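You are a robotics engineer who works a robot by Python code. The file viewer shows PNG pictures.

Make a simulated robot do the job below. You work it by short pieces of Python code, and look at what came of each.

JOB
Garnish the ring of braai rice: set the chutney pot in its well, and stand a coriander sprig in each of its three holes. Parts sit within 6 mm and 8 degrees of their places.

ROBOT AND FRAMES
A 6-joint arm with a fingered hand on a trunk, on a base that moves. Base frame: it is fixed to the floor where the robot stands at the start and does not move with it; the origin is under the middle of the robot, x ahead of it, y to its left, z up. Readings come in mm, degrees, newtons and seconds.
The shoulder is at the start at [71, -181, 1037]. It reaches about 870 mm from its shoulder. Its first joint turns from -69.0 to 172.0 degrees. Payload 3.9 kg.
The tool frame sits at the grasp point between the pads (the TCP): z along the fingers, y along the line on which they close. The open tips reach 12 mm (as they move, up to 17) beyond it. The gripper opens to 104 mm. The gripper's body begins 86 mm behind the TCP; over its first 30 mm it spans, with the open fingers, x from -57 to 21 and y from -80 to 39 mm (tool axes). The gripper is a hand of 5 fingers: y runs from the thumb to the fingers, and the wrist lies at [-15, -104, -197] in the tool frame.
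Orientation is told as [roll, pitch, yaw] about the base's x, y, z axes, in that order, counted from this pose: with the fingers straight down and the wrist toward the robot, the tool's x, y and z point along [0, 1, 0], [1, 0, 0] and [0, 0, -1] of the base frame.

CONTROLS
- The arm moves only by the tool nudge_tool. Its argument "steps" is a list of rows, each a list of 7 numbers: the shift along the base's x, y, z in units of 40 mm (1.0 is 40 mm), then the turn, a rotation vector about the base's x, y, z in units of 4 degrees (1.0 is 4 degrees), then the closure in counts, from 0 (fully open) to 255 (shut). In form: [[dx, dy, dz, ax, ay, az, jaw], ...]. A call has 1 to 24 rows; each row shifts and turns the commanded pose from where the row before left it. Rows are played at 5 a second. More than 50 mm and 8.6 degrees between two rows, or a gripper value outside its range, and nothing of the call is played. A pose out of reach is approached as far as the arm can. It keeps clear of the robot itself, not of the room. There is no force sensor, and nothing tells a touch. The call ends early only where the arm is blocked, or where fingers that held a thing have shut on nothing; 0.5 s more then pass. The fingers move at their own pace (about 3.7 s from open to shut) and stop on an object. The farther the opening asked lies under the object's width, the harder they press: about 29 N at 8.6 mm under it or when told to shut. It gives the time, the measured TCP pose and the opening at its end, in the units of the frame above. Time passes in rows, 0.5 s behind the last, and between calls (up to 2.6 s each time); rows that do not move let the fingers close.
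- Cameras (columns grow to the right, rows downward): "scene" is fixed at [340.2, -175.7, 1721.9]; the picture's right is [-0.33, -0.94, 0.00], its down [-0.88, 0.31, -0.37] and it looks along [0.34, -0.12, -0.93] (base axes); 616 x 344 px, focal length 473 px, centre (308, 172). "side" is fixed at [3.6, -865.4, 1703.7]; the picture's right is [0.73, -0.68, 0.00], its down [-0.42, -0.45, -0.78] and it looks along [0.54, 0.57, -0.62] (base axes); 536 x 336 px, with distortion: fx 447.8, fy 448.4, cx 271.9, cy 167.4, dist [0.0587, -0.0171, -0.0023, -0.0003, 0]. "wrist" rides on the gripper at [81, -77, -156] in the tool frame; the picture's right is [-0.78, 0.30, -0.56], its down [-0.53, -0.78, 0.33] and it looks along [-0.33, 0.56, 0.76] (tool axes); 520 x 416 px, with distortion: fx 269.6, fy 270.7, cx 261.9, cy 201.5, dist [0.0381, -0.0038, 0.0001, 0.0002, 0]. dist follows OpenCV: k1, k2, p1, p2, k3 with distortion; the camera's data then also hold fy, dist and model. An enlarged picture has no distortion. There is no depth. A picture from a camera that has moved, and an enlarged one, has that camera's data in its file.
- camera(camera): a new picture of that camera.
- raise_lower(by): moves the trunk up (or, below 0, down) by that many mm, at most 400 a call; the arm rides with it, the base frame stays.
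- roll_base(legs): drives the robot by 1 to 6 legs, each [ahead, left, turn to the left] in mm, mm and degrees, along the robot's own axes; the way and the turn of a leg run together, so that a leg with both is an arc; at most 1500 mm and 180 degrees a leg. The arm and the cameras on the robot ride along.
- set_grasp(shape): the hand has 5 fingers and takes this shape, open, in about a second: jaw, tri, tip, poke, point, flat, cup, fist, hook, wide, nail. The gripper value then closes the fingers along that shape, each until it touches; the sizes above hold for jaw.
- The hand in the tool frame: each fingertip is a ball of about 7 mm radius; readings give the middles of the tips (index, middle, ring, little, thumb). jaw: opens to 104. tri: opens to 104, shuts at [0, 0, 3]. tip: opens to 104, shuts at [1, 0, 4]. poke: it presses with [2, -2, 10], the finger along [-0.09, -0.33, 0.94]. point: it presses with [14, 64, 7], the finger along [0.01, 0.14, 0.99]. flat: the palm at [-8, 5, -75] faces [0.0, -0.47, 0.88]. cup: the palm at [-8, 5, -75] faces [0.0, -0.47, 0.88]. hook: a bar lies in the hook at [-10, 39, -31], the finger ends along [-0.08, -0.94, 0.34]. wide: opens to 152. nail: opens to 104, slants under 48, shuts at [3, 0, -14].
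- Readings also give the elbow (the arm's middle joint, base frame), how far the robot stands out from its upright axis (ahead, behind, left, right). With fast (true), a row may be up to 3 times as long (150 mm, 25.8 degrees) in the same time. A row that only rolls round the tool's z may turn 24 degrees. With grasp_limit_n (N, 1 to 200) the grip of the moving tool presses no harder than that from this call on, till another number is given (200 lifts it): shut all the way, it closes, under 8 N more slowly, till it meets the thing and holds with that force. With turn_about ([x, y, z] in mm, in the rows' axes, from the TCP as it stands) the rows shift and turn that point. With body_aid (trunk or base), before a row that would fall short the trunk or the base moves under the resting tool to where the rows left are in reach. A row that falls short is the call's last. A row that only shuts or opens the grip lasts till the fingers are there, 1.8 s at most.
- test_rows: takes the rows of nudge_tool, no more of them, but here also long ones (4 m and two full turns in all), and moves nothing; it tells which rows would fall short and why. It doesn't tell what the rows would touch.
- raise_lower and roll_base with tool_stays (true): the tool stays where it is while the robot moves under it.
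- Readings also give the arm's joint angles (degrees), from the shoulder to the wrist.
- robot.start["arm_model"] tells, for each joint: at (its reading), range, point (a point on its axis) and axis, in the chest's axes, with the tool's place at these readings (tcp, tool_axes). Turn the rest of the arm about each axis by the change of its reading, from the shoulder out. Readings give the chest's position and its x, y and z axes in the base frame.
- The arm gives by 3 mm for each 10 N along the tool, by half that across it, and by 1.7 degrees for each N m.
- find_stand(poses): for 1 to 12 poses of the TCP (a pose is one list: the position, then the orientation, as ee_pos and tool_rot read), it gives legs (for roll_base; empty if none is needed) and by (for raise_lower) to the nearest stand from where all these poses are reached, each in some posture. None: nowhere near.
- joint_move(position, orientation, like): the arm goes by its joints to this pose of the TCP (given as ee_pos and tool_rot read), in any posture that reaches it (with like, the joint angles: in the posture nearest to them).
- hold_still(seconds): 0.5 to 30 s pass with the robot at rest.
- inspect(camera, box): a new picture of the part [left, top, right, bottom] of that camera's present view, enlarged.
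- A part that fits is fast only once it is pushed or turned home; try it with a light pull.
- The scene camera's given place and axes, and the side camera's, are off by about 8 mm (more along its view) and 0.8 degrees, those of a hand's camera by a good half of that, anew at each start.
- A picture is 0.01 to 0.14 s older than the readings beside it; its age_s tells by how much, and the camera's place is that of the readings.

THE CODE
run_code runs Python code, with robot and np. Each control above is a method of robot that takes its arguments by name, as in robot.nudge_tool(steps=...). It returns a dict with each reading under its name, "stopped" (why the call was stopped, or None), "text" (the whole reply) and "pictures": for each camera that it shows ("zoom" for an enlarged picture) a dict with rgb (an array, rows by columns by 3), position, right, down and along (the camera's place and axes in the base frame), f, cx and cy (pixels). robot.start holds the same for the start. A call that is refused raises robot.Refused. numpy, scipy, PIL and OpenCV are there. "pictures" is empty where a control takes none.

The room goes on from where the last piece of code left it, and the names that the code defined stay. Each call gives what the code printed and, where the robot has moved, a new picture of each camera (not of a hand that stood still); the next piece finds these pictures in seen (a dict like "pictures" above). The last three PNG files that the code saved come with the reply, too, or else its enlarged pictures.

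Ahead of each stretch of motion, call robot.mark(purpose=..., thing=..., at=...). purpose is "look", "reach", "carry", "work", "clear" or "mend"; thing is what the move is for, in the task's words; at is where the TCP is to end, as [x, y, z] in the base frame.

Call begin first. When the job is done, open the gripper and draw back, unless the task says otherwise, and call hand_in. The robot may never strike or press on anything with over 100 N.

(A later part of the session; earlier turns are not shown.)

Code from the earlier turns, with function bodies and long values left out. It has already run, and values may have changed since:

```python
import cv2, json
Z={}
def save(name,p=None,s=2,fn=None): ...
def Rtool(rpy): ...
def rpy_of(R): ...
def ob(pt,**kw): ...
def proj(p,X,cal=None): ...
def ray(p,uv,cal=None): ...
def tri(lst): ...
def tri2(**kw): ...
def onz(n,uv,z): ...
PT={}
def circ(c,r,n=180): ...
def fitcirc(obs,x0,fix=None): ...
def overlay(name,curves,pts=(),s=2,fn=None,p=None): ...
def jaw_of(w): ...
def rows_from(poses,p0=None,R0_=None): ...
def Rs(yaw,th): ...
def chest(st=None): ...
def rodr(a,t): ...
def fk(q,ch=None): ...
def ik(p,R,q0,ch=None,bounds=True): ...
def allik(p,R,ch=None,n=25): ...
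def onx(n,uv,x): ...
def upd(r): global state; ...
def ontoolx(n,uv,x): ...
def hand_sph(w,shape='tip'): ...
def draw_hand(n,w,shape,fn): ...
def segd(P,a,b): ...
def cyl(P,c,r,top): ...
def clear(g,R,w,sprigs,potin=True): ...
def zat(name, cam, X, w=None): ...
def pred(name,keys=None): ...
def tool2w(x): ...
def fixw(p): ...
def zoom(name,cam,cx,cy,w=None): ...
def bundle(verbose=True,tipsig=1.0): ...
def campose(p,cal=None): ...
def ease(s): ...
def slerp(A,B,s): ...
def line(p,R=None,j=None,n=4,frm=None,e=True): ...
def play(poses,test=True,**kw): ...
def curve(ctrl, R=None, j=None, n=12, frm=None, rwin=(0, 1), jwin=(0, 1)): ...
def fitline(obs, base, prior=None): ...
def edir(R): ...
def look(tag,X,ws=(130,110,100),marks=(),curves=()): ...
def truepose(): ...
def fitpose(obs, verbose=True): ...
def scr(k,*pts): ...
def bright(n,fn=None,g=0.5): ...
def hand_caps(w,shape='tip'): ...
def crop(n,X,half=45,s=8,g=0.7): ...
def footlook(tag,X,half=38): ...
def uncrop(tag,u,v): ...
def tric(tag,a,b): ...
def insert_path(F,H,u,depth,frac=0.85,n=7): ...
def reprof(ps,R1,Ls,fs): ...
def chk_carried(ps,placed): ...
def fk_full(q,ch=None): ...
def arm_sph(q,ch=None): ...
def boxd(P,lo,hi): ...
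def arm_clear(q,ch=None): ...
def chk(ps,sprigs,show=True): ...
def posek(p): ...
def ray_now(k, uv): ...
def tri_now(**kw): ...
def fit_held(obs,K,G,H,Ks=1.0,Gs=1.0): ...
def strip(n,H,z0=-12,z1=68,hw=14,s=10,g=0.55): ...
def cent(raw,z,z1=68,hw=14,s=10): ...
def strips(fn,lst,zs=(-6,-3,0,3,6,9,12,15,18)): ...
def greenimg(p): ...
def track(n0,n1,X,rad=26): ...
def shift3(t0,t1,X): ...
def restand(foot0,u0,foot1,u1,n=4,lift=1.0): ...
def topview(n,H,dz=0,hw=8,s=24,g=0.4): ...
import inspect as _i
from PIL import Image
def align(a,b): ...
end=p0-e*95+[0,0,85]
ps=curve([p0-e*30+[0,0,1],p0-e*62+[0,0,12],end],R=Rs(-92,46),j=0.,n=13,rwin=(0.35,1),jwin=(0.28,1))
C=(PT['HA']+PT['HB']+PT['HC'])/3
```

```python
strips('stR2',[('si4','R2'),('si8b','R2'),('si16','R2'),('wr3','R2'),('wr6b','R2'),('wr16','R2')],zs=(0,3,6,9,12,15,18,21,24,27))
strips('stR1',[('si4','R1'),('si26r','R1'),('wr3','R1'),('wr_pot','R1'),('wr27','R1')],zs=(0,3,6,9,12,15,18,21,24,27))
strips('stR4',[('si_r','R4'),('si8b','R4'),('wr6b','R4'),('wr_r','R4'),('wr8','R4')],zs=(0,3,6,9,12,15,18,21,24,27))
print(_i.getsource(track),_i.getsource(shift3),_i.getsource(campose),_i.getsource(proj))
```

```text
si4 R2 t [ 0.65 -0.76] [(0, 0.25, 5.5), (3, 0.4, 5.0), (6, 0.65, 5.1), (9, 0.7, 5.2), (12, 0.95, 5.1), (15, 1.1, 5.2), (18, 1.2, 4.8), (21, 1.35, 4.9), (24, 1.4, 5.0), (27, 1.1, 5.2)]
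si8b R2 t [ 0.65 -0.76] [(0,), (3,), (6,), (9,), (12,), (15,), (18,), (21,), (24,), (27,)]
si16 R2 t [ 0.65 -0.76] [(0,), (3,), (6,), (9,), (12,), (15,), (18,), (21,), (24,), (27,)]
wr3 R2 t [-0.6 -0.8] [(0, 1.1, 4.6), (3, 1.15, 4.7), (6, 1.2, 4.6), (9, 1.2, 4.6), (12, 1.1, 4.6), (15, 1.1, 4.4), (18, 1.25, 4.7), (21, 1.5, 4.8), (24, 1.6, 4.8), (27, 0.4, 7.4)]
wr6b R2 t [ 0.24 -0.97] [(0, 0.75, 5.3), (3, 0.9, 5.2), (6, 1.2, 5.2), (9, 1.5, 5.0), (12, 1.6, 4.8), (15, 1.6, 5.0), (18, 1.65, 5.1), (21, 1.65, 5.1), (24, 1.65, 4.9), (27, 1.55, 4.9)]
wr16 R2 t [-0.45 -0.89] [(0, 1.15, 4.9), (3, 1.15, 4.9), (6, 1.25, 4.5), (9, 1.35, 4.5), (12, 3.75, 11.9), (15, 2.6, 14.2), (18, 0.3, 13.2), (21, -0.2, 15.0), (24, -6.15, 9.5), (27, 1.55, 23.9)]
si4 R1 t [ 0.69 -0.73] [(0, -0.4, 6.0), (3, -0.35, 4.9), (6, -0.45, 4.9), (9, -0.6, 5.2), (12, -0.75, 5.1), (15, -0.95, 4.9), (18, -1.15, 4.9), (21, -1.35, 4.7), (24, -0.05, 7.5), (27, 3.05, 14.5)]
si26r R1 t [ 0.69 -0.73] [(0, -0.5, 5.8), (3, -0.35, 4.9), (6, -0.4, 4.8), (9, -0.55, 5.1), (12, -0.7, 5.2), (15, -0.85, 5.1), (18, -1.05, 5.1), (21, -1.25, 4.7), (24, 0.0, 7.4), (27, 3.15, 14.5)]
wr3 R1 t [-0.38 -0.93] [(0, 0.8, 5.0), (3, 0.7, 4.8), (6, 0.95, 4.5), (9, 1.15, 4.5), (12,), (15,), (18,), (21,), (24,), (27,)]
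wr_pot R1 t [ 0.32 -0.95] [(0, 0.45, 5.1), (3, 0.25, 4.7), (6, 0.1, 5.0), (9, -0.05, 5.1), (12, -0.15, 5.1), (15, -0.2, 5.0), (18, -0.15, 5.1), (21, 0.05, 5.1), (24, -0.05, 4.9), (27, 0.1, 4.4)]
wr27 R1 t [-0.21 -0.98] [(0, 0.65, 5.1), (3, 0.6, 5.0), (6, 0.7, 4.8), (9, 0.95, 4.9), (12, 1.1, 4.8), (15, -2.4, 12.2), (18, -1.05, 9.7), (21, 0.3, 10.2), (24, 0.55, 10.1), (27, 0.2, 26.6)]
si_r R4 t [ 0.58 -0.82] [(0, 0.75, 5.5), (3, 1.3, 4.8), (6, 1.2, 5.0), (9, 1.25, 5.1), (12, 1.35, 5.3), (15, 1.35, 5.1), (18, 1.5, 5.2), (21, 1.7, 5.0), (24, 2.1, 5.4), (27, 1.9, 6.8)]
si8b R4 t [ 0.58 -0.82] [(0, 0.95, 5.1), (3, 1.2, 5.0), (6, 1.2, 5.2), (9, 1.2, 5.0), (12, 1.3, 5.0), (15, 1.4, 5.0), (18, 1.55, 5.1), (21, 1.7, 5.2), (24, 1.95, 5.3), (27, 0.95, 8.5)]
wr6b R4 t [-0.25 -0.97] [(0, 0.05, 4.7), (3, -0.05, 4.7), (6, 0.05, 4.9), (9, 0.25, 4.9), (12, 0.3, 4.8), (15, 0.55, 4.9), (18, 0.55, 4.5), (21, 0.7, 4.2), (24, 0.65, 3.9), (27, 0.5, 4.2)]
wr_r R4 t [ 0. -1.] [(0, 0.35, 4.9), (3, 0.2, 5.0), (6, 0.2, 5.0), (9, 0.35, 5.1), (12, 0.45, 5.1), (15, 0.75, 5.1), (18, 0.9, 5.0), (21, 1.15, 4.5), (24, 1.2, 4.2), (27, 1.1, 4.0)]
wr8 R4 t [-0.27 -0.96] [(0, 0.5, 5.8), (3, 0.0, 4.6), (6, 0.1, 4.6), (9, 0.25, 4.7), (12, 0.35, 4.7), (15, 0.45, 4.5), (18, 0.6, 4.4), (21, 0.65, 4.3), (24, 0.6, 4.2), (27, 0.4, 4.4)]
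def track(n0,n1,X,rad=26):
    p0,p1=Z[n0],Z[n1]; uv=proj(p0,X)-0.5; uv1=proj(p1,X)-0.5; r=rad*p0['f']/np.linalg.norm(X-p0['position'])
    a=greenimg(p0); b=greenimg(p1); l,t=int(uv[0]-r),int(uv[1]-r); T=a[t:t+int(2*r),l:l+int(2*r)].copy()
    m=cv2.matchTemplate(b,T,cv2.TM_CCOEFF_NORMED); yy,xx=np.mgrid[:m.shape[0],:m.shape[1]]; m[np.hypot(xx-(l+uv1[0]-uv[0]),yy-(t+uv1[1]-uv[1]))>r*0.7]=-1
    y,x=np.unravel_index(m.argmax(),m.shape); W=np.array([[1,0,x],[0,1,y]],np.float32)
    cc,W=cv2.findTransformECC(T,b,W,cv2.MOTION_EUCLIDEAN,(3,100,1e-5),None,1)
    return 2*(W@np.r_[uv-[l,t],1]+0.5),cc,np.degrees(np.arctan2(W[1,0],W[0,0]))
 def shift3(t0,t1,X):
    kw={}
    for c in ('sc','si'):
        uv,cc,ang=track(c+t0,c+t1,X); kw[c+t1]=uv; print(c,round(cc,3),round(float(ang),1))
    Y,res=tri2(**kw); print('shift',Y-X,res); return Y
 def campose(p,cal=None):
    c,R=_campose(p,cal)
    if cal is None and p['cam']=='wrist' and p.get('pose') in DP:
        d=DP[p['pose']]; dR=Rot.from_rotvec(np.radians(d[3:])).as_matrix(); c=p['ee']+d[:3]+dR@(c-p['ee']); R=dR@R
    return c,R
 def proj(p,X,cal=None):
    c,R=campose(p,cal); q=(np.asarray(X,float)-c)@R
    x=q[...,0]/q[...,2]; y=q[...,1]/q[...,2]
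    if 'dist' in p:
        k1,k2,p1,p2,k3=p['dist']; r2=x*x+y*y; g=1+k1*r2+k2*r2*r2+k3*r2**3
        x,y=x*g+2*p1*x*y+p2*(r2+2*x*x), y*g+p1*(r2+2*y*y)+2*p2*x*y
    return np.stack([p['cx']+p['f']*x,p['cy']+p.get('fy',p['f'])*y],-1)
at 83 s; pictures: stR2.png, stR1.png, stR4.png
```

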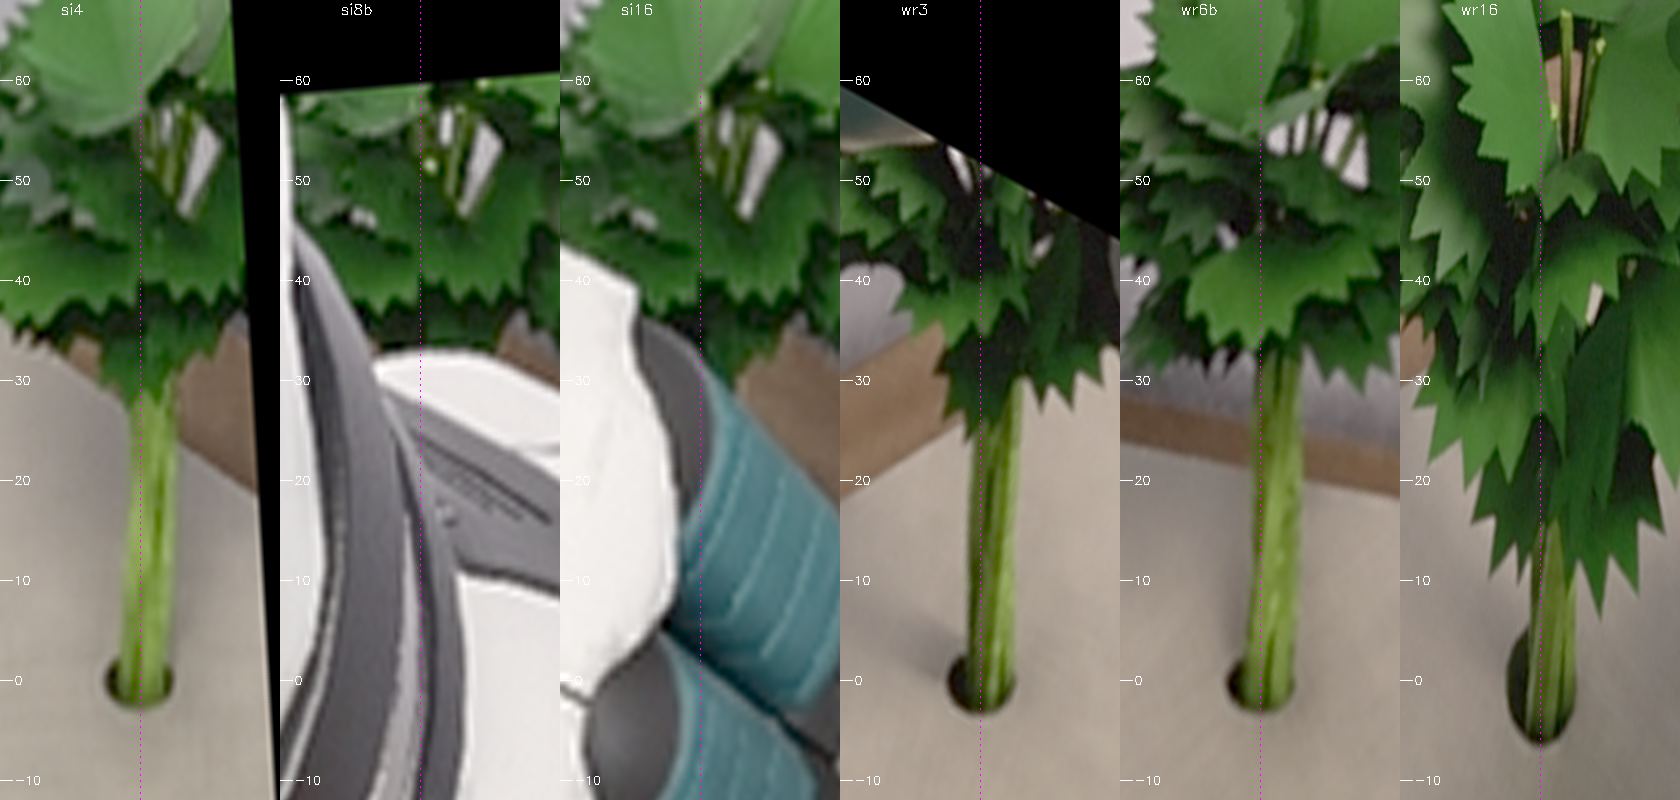

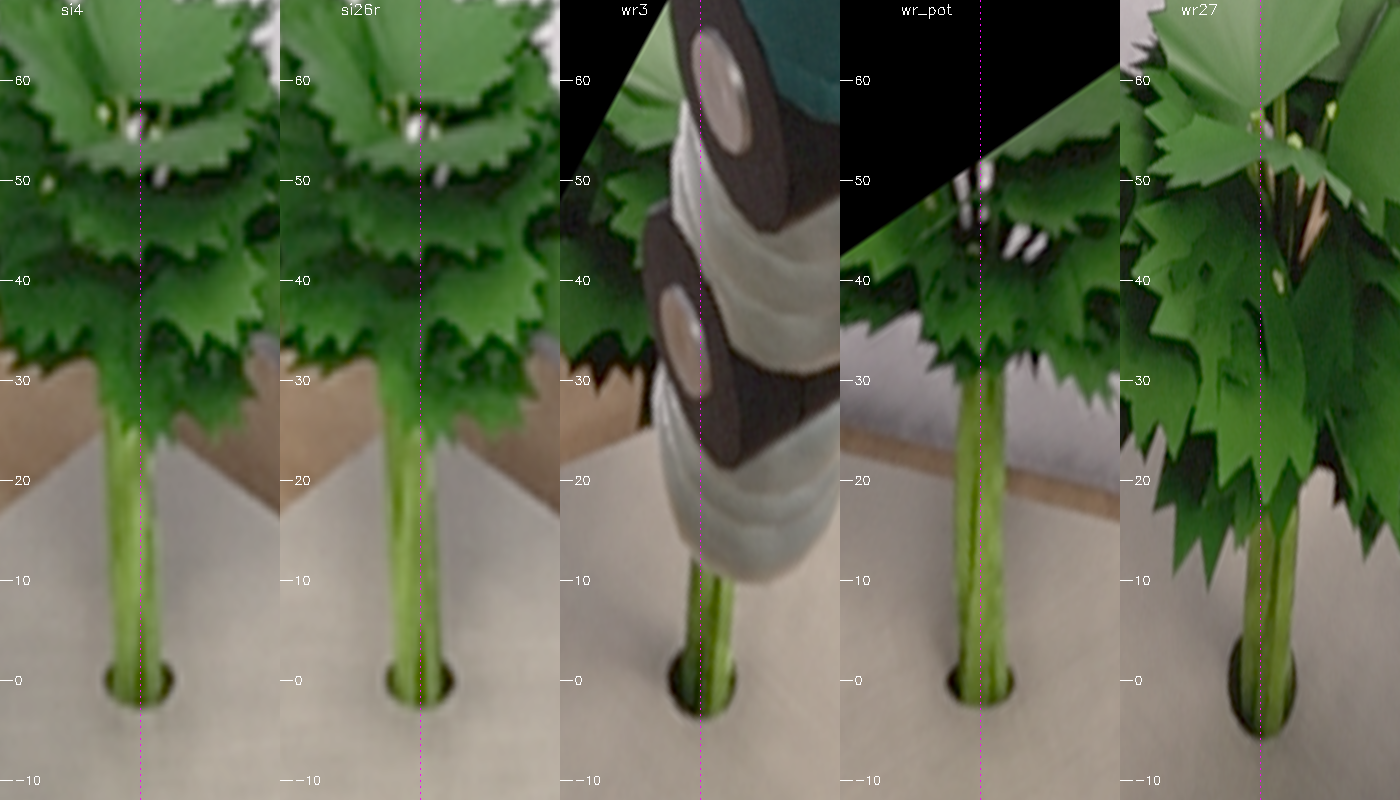

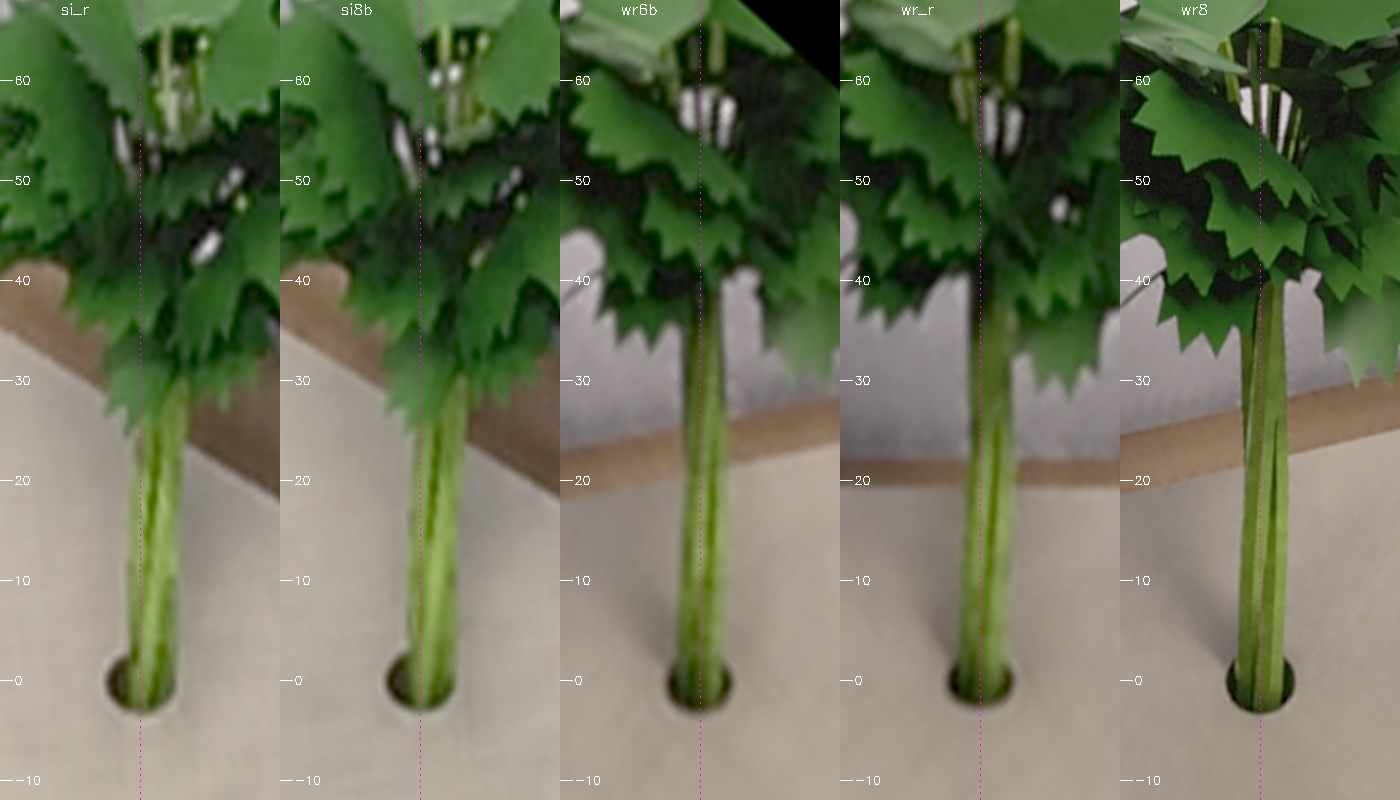

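```python
from scipy import ndimage as ndi
def crown(n,X,rad=30,dbg=None):
    p=Z[n]; c,R=campose(p); sc=p['f']/((X-c)@R[:,2]); uv=proj(p,X); s=3
    im=cv2.resize(p['rgb'],None,fx=s,fy=s,interpolation=cv2.INTER_CUBIC).astype(float); sc*=s; uv=uv*s
    l,t=int(uv[0]-rad*sc),int(uv[1]-rad*sc); w=int(2*rad*sc)
    pad=400; im=np.pad(im,((pad,pad),(pad,pad),(0,0)),constant_values=128); a=im[t+pad:t+pad+w,l+pad:l+pad+w]
    a=cv2.GaussianBlur(a,(0,0),1.5)
    m=(a[...,1]>a[...,0]*1.1+1)&(a[...,1]>a[...,2]*1.08+1)
    m=ndi.binary_fill_holes(cv2.morphologyEx(m.astype(np.uint8),cv2.MORPH_CLOSE,cv2.getStructuringElement(cv2.MORPH_ELLIPSE,(int(2.5*sc)|1,)*2)))
    o=cv2.morphologyEx(m.astype(np.uint8),cv2.MORPH_OPEN,cv2.getStructuringElement(cv2.MORPH_ELLIPSE,(int(6.5*sc)|1,)*2))
    lab,k=ndi.label(o); o=lab==lab[w//2,w//2]; cy,cx=ndi.center_of_mass(o)
    if dbg is not None:
        d=(255*(a/255)**0.6).astype(np.uint8).copy(); cs,_=cv2.findContours(o.astype(np.uint8),0,1); cv2.drawContours(d,cs,-1,(255,0,255),max(1,w//330)); cv2.circle(d,(int(cx),int(cy)),max(3,w//100),(255,0,0),-1); d=cv2.resize(d,(330,330),interpolation=cv2.INTER_AREA); cv2.putText(d,n,(5,15),0,0.5,(255,255,255),1); dbg.append(d)
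    return (2*(l+cx+0.5)/s,2*(t+cy+0.5)/s), np.sqrt(o.sum()/np.pi)/sc
rows_=[]; CC={}
for h,ns in (('HA',['scEHA','siEHA','wrEHA','wrB5a']),('HB',['scEHB','siEHB','wrEHB','scEHC']),('HC',['scEHC','siEHC','wrEHC','wrB5c'])):
    X=PT[h]+[4,3,45]
    for it in range(2):
        dbg=[]; kw={}; rr=[]
        for n in ns:
            kw[n],r_=crown(n,X,dbg=dbg); rr.append(round(r_,1))
        X,res=tri2(**kw)
    d=X-PT[h]; CC[h]=X; print(h,d,res,rr,'lean',np.degrees(np.arctan(np.hypot(*d[:2])/(d[2]+16))),'az',np.degrees(np.arctan2(d[1],d[0])))
    rows_.append(np.hstack(dbg))
Image.fromarray(np.vstack(rows_)).save('cr1.png')
rows_=[]
for h,ns in (('R4',['sc_r','si8b','wr6b','wr_r']),('R1',['sc3','si4','sc26r','si26r']),('R2',['sc3','si_r','wr6b','sc_r'])):
    X=PT[h]+[0,0,52]
    for it in range(2):
        dbg=[]; kw={}; rr=[]
        for n in ns:
            kw[n],r_=crown(n,X,dbg=dbg); rr.append(round(r_,1))
        X,res=tri2(**kw)
    d=X-PT[h]; CC[h]=X; print(h,d,res,rr,'lean',np.degrees(np.arctan(np.hypot(*d[:2])/(d[2]+11.5))),'az',np.degrees(np.arctan2(d[1],d[0])))
    rows_.append(np.hstack(dbg))
Image.fromarray(np.vstack(rows_)).save('cr2.png')
```

```text
HA [ 3.49  7.45 44.82] [1.04 0.91 0.12 0.4 ] [np.float64(21.7), np.float64(19.8), np.float64(21.1), np.float64(20.5)] lean 7.702174157267985 az 64.9066516974296
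HB [ 1.51  3.02 48.15] [2.89 0.98 3.31 6.74] [np.float64(21.3), np.float64(19.4), np.float64(20.8), np.float64(14.8)] lean 3.0109229529416277 az 63.326279223254495
HC [ 8.85 -0.06 46.41] [0.89 0.83 0.36 0.33] [np.float64(20.5), np.float64(18.5), np.float64(18.9), np.float64(19.1)] lean 8.075432986794768 az -0.3933505907778865
R4 [ 3.57 -1.93 51.86] [0.52 0.47 1.33 0.93] [np.float64(21.3), np.float64(19.6), np.float64(17.3), np.float64(20.0)] lean 3.6627945388043073 az -28.486934973061963
R1 [-2.67 -3.36 53.84] [6.73 2.13 2.49 2.17] [np.float64(14.6), np.float64(19.2), np.float64(21.3), np.float64(19.2)] lean 3.758578217157069 az -128.4944623779528
R2 [-1.31 -3.28 53.06] [1.4  1.29 1.12 0.51] [np.float64(20.3), np.float64(17.7), np.float64(19.6), np.float64(20.5)] lean 3.128258574187088 az -111.8207094121297
at 83 s; pictures: cr1.png, cr2.png
```

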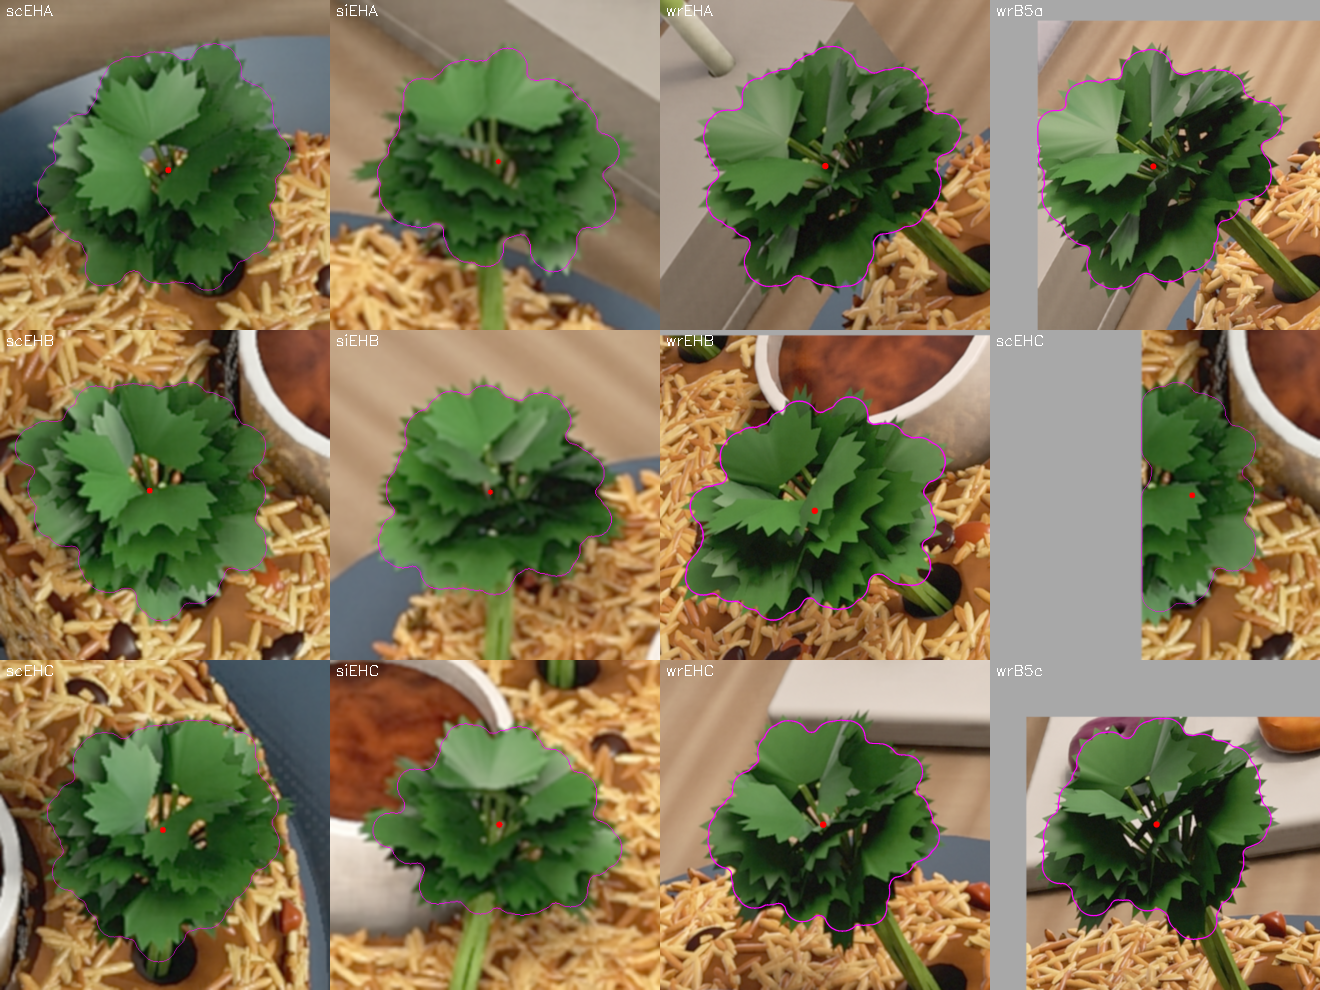

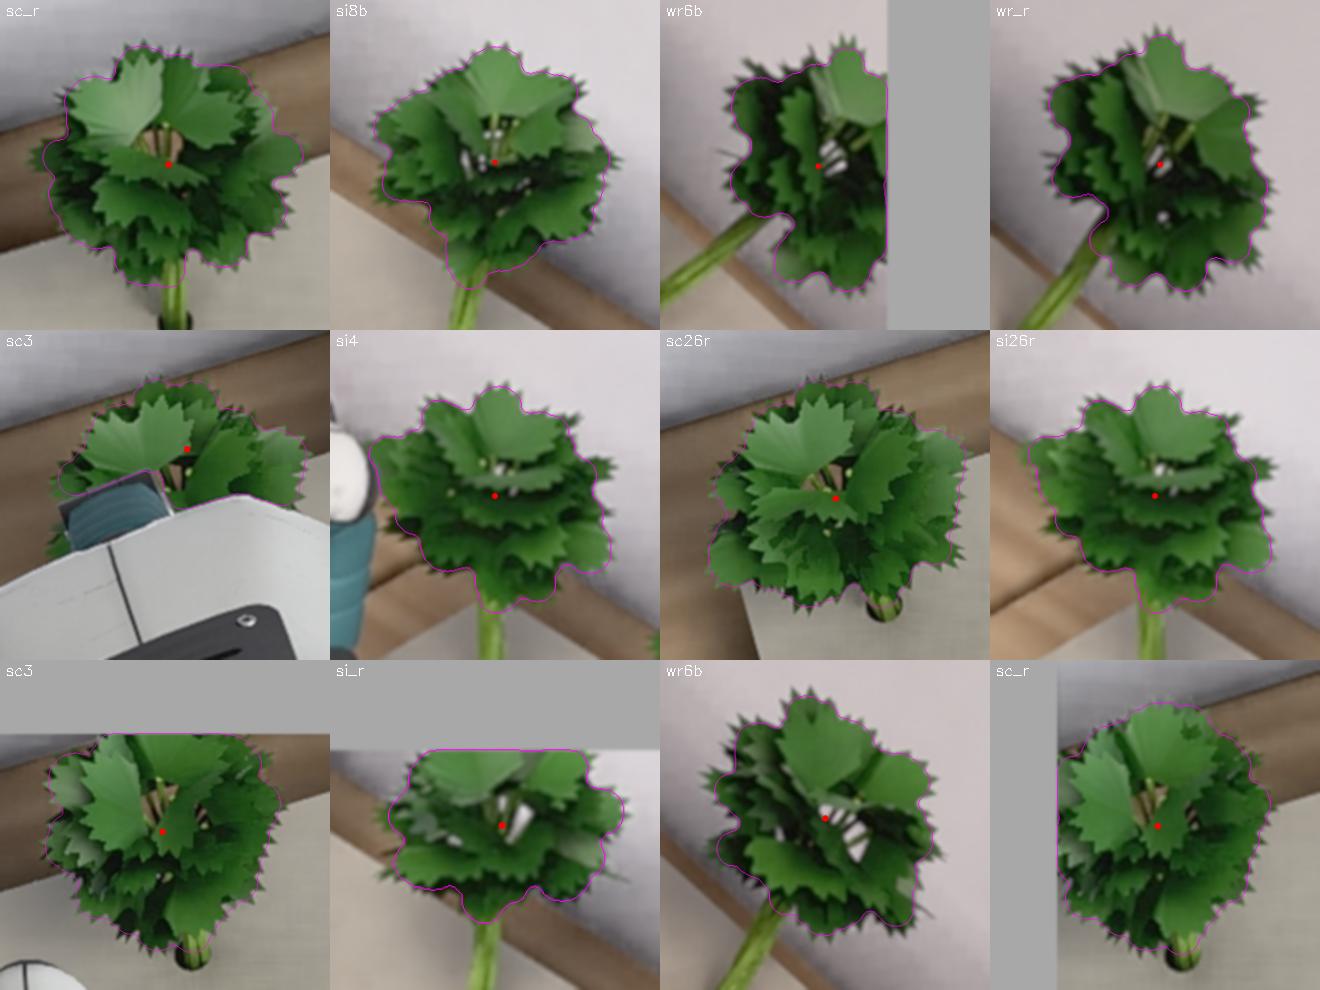

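```python
for h,ns in (('HA',['scEHA','siEHA','wrEHA']),('HA',['scEHA','siEHA','wrEHA','wr16b','wr23b','wr15']),('HB',['scEHB','siEHB','wrEHB']),('HB',['scEHB','siEHB','wrEHB','wrB5k']),('HC',['scEHC','siEHC','wrEHC']),('HC',['scEHC','siEHC','wrEHC','wrB5c','wr26'])):
    X=PT[h]+[4,3,45]
    for it in range(2):
        dbg=[]; kw={}; rr=[]
        for n in ns:
            kw[n],r_=crown(n,X,dbg=dbg); rr.append(float(round(r_,1)))
        X,res=tri2(**kw)
    d=X-PT[h]; CC[h]=X; print(h,d,res,rr,'lean',np.degrees(np.arctan(np.hypot(*d[:2])/(d[2]+17))),'az',np.degrees(np.arctan2(d[1],d[0])))
    if len(ns)>3: Image.fromarray(np.hstack(dbg)).save('cr'+h+'.png')
for h,ns in (('R4',['sc_r','si8b','wr_r','wr8']),('R1',['si4','sc26r','wr27']),('R2',['sc26r','si4','wr6b','wr16'])):
    X=PT[h]+[0,0,52]
    for it in range(2):
        dbg=[]; kw={}; rr=[]
        for n in ns:
            if n=='sc26r' and h=='R2': n='sc16'
            kw[n],r_=crown(n,X,dbg=dbg); rr.append(float(round(r_,1)))
        X,res=tri2(**kw)
    d=X-PT[h]; CC[h]=X; print(h,d,res,rr,'lean',np.degrees(np.arctan(np.hypot(*d[:2])/(d[2]+11.5))),'az',np.degrees(np.arctan2(d[1],d[0])))
# top-down rectified hole views
def plan(n,H,hw=11,s=15,g=0.45):
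    p=Z[n]; a=np.arange(hw,-hw,-1/s); xx,yy=np.meshgrid(a,a,indexing='ij'); X=H+np.stack([xx,yy,0*xx],-1); uv=(proj(p,X)-0.5).astype(np.float32)
    im=cv2.remap((255*(p['rgb']/255.)**g).astype(np.uint8),uv[...,0],uv[...,1],cv2.INTER_CUBIC)
    cv2.circle(im,(hw*s,hw*s),int(6.5*s),(0,255,255),1); cv2.drawMarker(im,(hw*s,hw*s),(255,0,255),0,10); cv2.putText(im,n,(5,15),0,0.5,(255,255,255),1); return im
Image.fromarray(np.vstack([np.hstack([plan(n,PT[h]) for n in ns]) for h,ns in (('HA',['scEHA','siEHA','wrEHA','wr9d']),('HB',['sc26b','siEHB','wrEHB','wr26b']),('HC',['scEHC','siEHC','wrEHC','wr26c']))])).save('holes.png')
```

```text
HA [ 3.23  7.33 45.08] [0.88 0.95 0.35] [21.7, 19.8, 21.1] lean 7.3556923810819645 az 66.23299047890428
HA [ 1.96  7.28 45.53] [0.15 1.77 0.97 1.48 1.6  0.65] [21.7, 19.8, 21.1, 22.2, 21.2, 20.7] lean 6.8712595613137974 az 74.95208996878691
HB [ 3.42  5.52 46.18] [0.5  0.39 0.12] [21.3, 19.4, 20.9] lean 5.8694649932291405 az 58.20768680250116
HB [ 3.36  5.5  46.22] [0.53 0.36 0.13 0.12] [21.3, 19.4, 20.9, 20.3] lean 5.820373502482085 az 58.621158306090784
HC [ 9.03 -0.04 46.3 ] [0.98 0.73 0.29] [20.5, 18.5, 18.9] lean 8.118071739958234 az -0.26872554178351615
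HC [ 8.8   0.07 46.26] [0.72 0.98 0.5  0.35 0.71] [20.5, 18.5, 18.9, 19.1, 20.0] lean 7.917825199814723 az 0.4562306585809785
R4 [ 2.5  -2.48 53.56] [0.27 0.08 0.08 0.23] [21.2, 19.5, 19.9, 19.5] lean 3.1023516005840386 az -44.810071391335725
R1 [-3.62 -1.62 51.8 ] [0.21 0.12 0.14] [19.1, 21.2, 20.1] lean 3.5861416935050845 az -155.92763921016385
R2 [-3.73 -2.12 55.69] [1.1  1.62 1.26 0.94] [20.9, 15.7, 19.3, 20.2] lean 3.6533397955923115 az -150.3379621198881
at 83 s; pictures: crHB.png, crHC.png, holes.png
```

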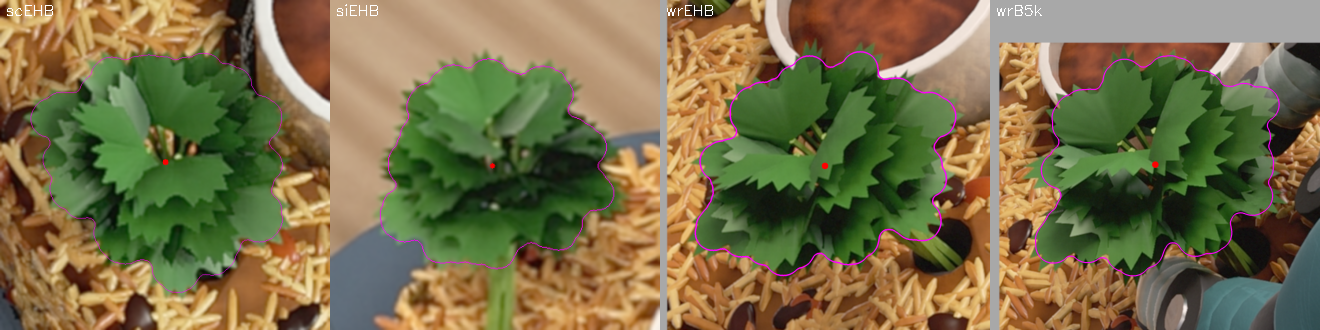

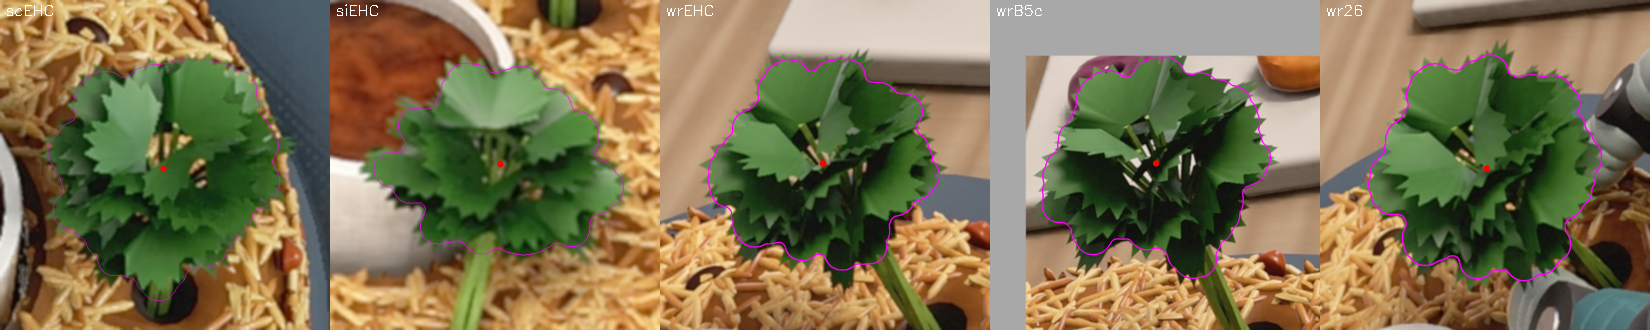

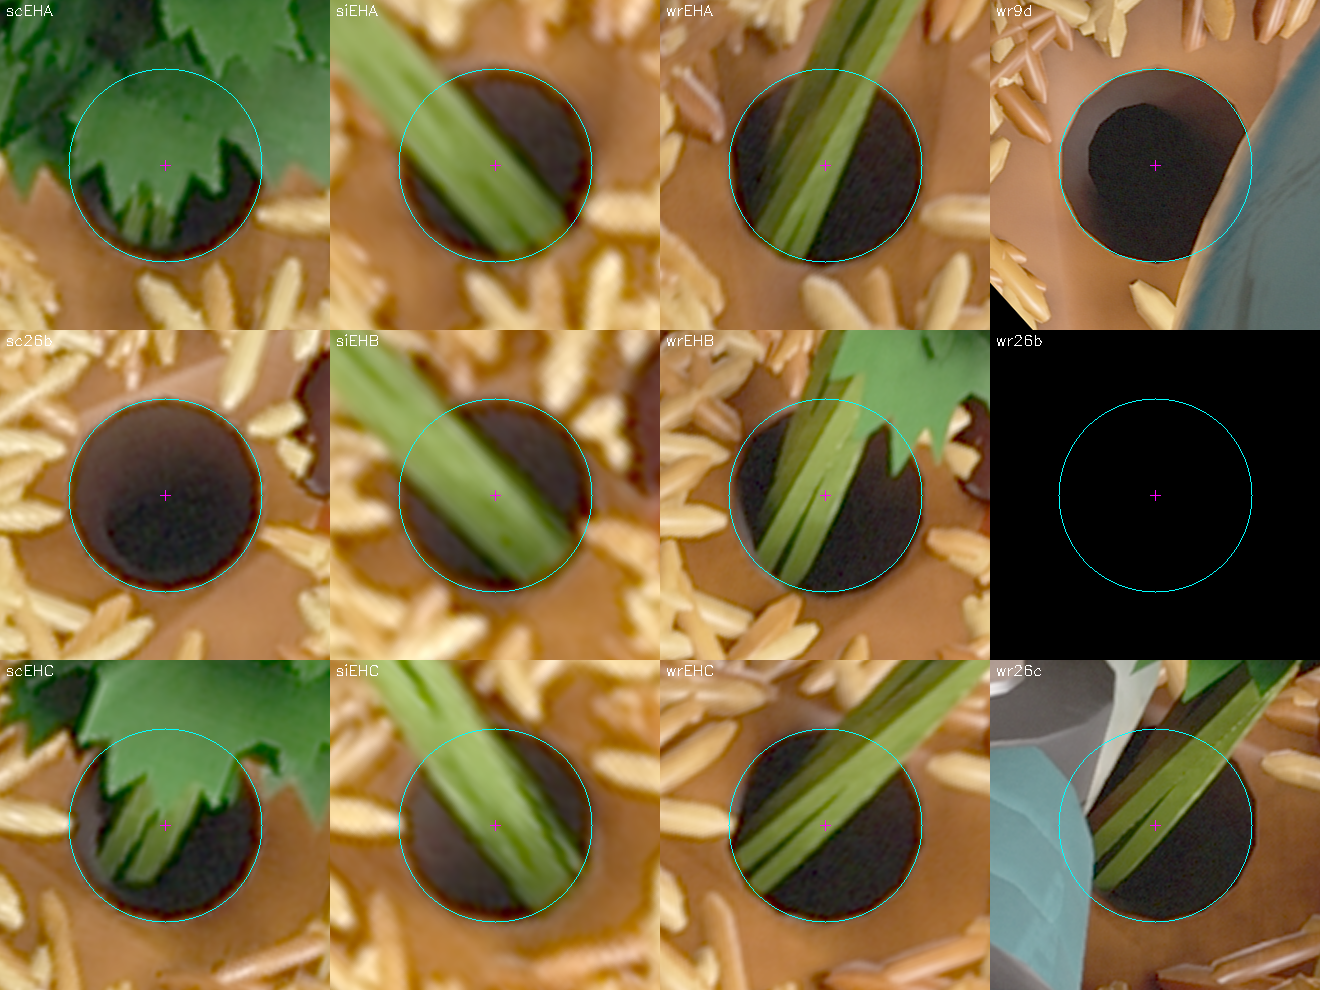

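```python
rows_=[]
for t in ('21','22','23','24','25','26'):
    X=PT['HC']+[4,0,46]+([0,0,38] if t=='21' else np.zeros(3))
    for it in range(3):
        dbg=[]; kw={}; rr=[]
        for n in ('sc'+t,'si'+t,'wr'+t):
            kw[n],r_=crown(n,X,dbg=dbg); rr.append(float(round(r_,1)))
        X,res=tri2(**kw)
    a,A=posek(Z['wr'+t]); tips=np.array(Z['wr'+t]['tips'])
    print(t,'crown',X-PT['HC'],res,rr,'rpy',rpy_of(A),'tips',(a+tips[[0,4]]@A.T-PT['HC']).round(1).tolist())
    rows_.append(np.vstack(dbg))
Image.fromarray(np.hstack(rows_)).save('hist.png')
strips('stH',[('si'+t,'HC') for t in ('22','23','24','25','26')],zs=(-3,0,3,6,9))
strips('stW',[('wr'+t,'HC') for t in ('22','23','24','25','26')],zs=(-3,0,3,6,9))
for t in ('26r','28','29','29r','30','31'):
    X=PT['R1']+[0,0,52]
    for it in range(3):
        kw={}; rr=[]
        for n in ('sc'+t,'si'+t,'wr'+t):
            if n in Z:
                uv,r_=crown(n,X); rr.append(float(round(r_,1)))
                if 18<r_<23: kw[n]=uv
        if len(kw)>1: X,res=tri2(**kw)
    print('R1',t,X-PT['R1'],res,rr)
```

```text
21 crown [ 2.38 -1.59 88.89] [0.68 1.73 1.24] [21.3, 18.5, 20.9] rpy [ 44.76   0.1  -97.62] tips [[0.5, -7.4, 54.1], [1.2, 9.1, 54.2]]
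22 crown [ 0.32 -0.06 46.8 ] [0.56 1.31 0.8 ] [21.3, 19.3, 20.8] rpy [ 48.4  -0.6 -97.7] tips [[1.1, -7.3, 12.0], [1.8, 9.2, 11.8]]
23 crown [ 8.69  1.98 45.55] [1.08 1.52 0.48] [21.0, 18.3, 20.3] rpy [ 48.4   -0.51 -97.7 ] tips [[-1.9, -18.6, 11.9], [2.4, 16.1, 12.5]]
24 crown [ 6.45  2.67 46.11] [0.68 1.75 1.09] [21.0, 18.4, 20.8] rpy [ 48.38  -0.6  -97.72] tips [[5.7, -5.2, 13.8], [6.0, 9.3, 13.2]]
25 crown [ 3.7  -1.75 46.15] [1.04 1.17 0.37] [21.5, 19.0, 20.5] rpy [ 52.9   2.5 -98.1] tips [[5.2, -9.8, 14.8], [4.8, 6.5, 14.1]]
26 crown [ 8.4   0.28 45.68] [1.01 0.91 0.22] [21.1, 18.8, 20.0] rpy [ 52.99   2.62 -98.03] tips [[1.1, -20.1, 12.6], [5.0, 14.2, 14.6]]
si22 HC t [ 0.65 -0.76] [(-3,), (0,), (3,), (6,), (9,)]
si23 HC t [ 0.65 -0.76] [(-3,), (0,), (3,), (6,), (9,)]
si24 HC t [ 0.65 -0.76] [(-3,), (0, 0.35, 4.7), (3, 0.5, 4.2), (6,), (9,)]
si25 HC t [ 0.65 -0.76] [(-3,), (0,), (3,), (6,), (9,)]
si26 HC t [ 0.65 -0.76] [(-3,), (0,), (3,), (6, 3.15, 1.9), (9, 1.9, 4.2)]
wr22 HC t [-0.84 -0.54] [(-3,), (0,), (3, 7.45, 1.3), (6, 5.65, 5.1), (9, 6.15, 9.5)]
wr23 HC t [-0.84 -0.54] [(-3, -0.5, 2.8), (0, -0.75, 2.7), (3, -1.05, 2.5), (6, -1.35, 2.3), (9, -2.4, 4.2)]
wr24 HC t [-0.86 -0.51] [(-3,), (0,), (3, -1.45, 1.7), (6, -2.65, 4.7), (9, -1.55, 7.7)]
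wr25 HC t [-0.76 -0.65] [(-3,), (0,), (3,), (6,), (9, -0.85, 1.5)]
wr26 HC t [-0.76 -0.65] [(-3, -0.5, 3.4), (0, -0.75, 3.5), (3, -0.9, 3.4), (6, -1.05, 3.1), (9, -1.2, 3.0)]
R1 26r [-3.75 -1.75 52.01] [0.11 0.11] [21.2, 19.2]
R1 28 [ 4.39  5.83 51.78] [0.2 0.2] [21.1, 14.0, 20.1]
R1 29 [ 3.83  5.42 52.23] [0.06 0.06] [21.1, 13.7, 20.0]
R1 29r [ 4.55  5.46 50.7 ] [0.19 0.19] [21.2, 13.9, 19.8]
R1 30 [ 3.98  6.75 55.38] [1.35 1.35] [18.9, 33.8, 19.6]
R1 31 [ 2.31  7.02 58.11] [0.9 0.9] [19.3, 33.8, 19.1]
at 83 s; pictures: hist.png, stH.png, stW.png
```

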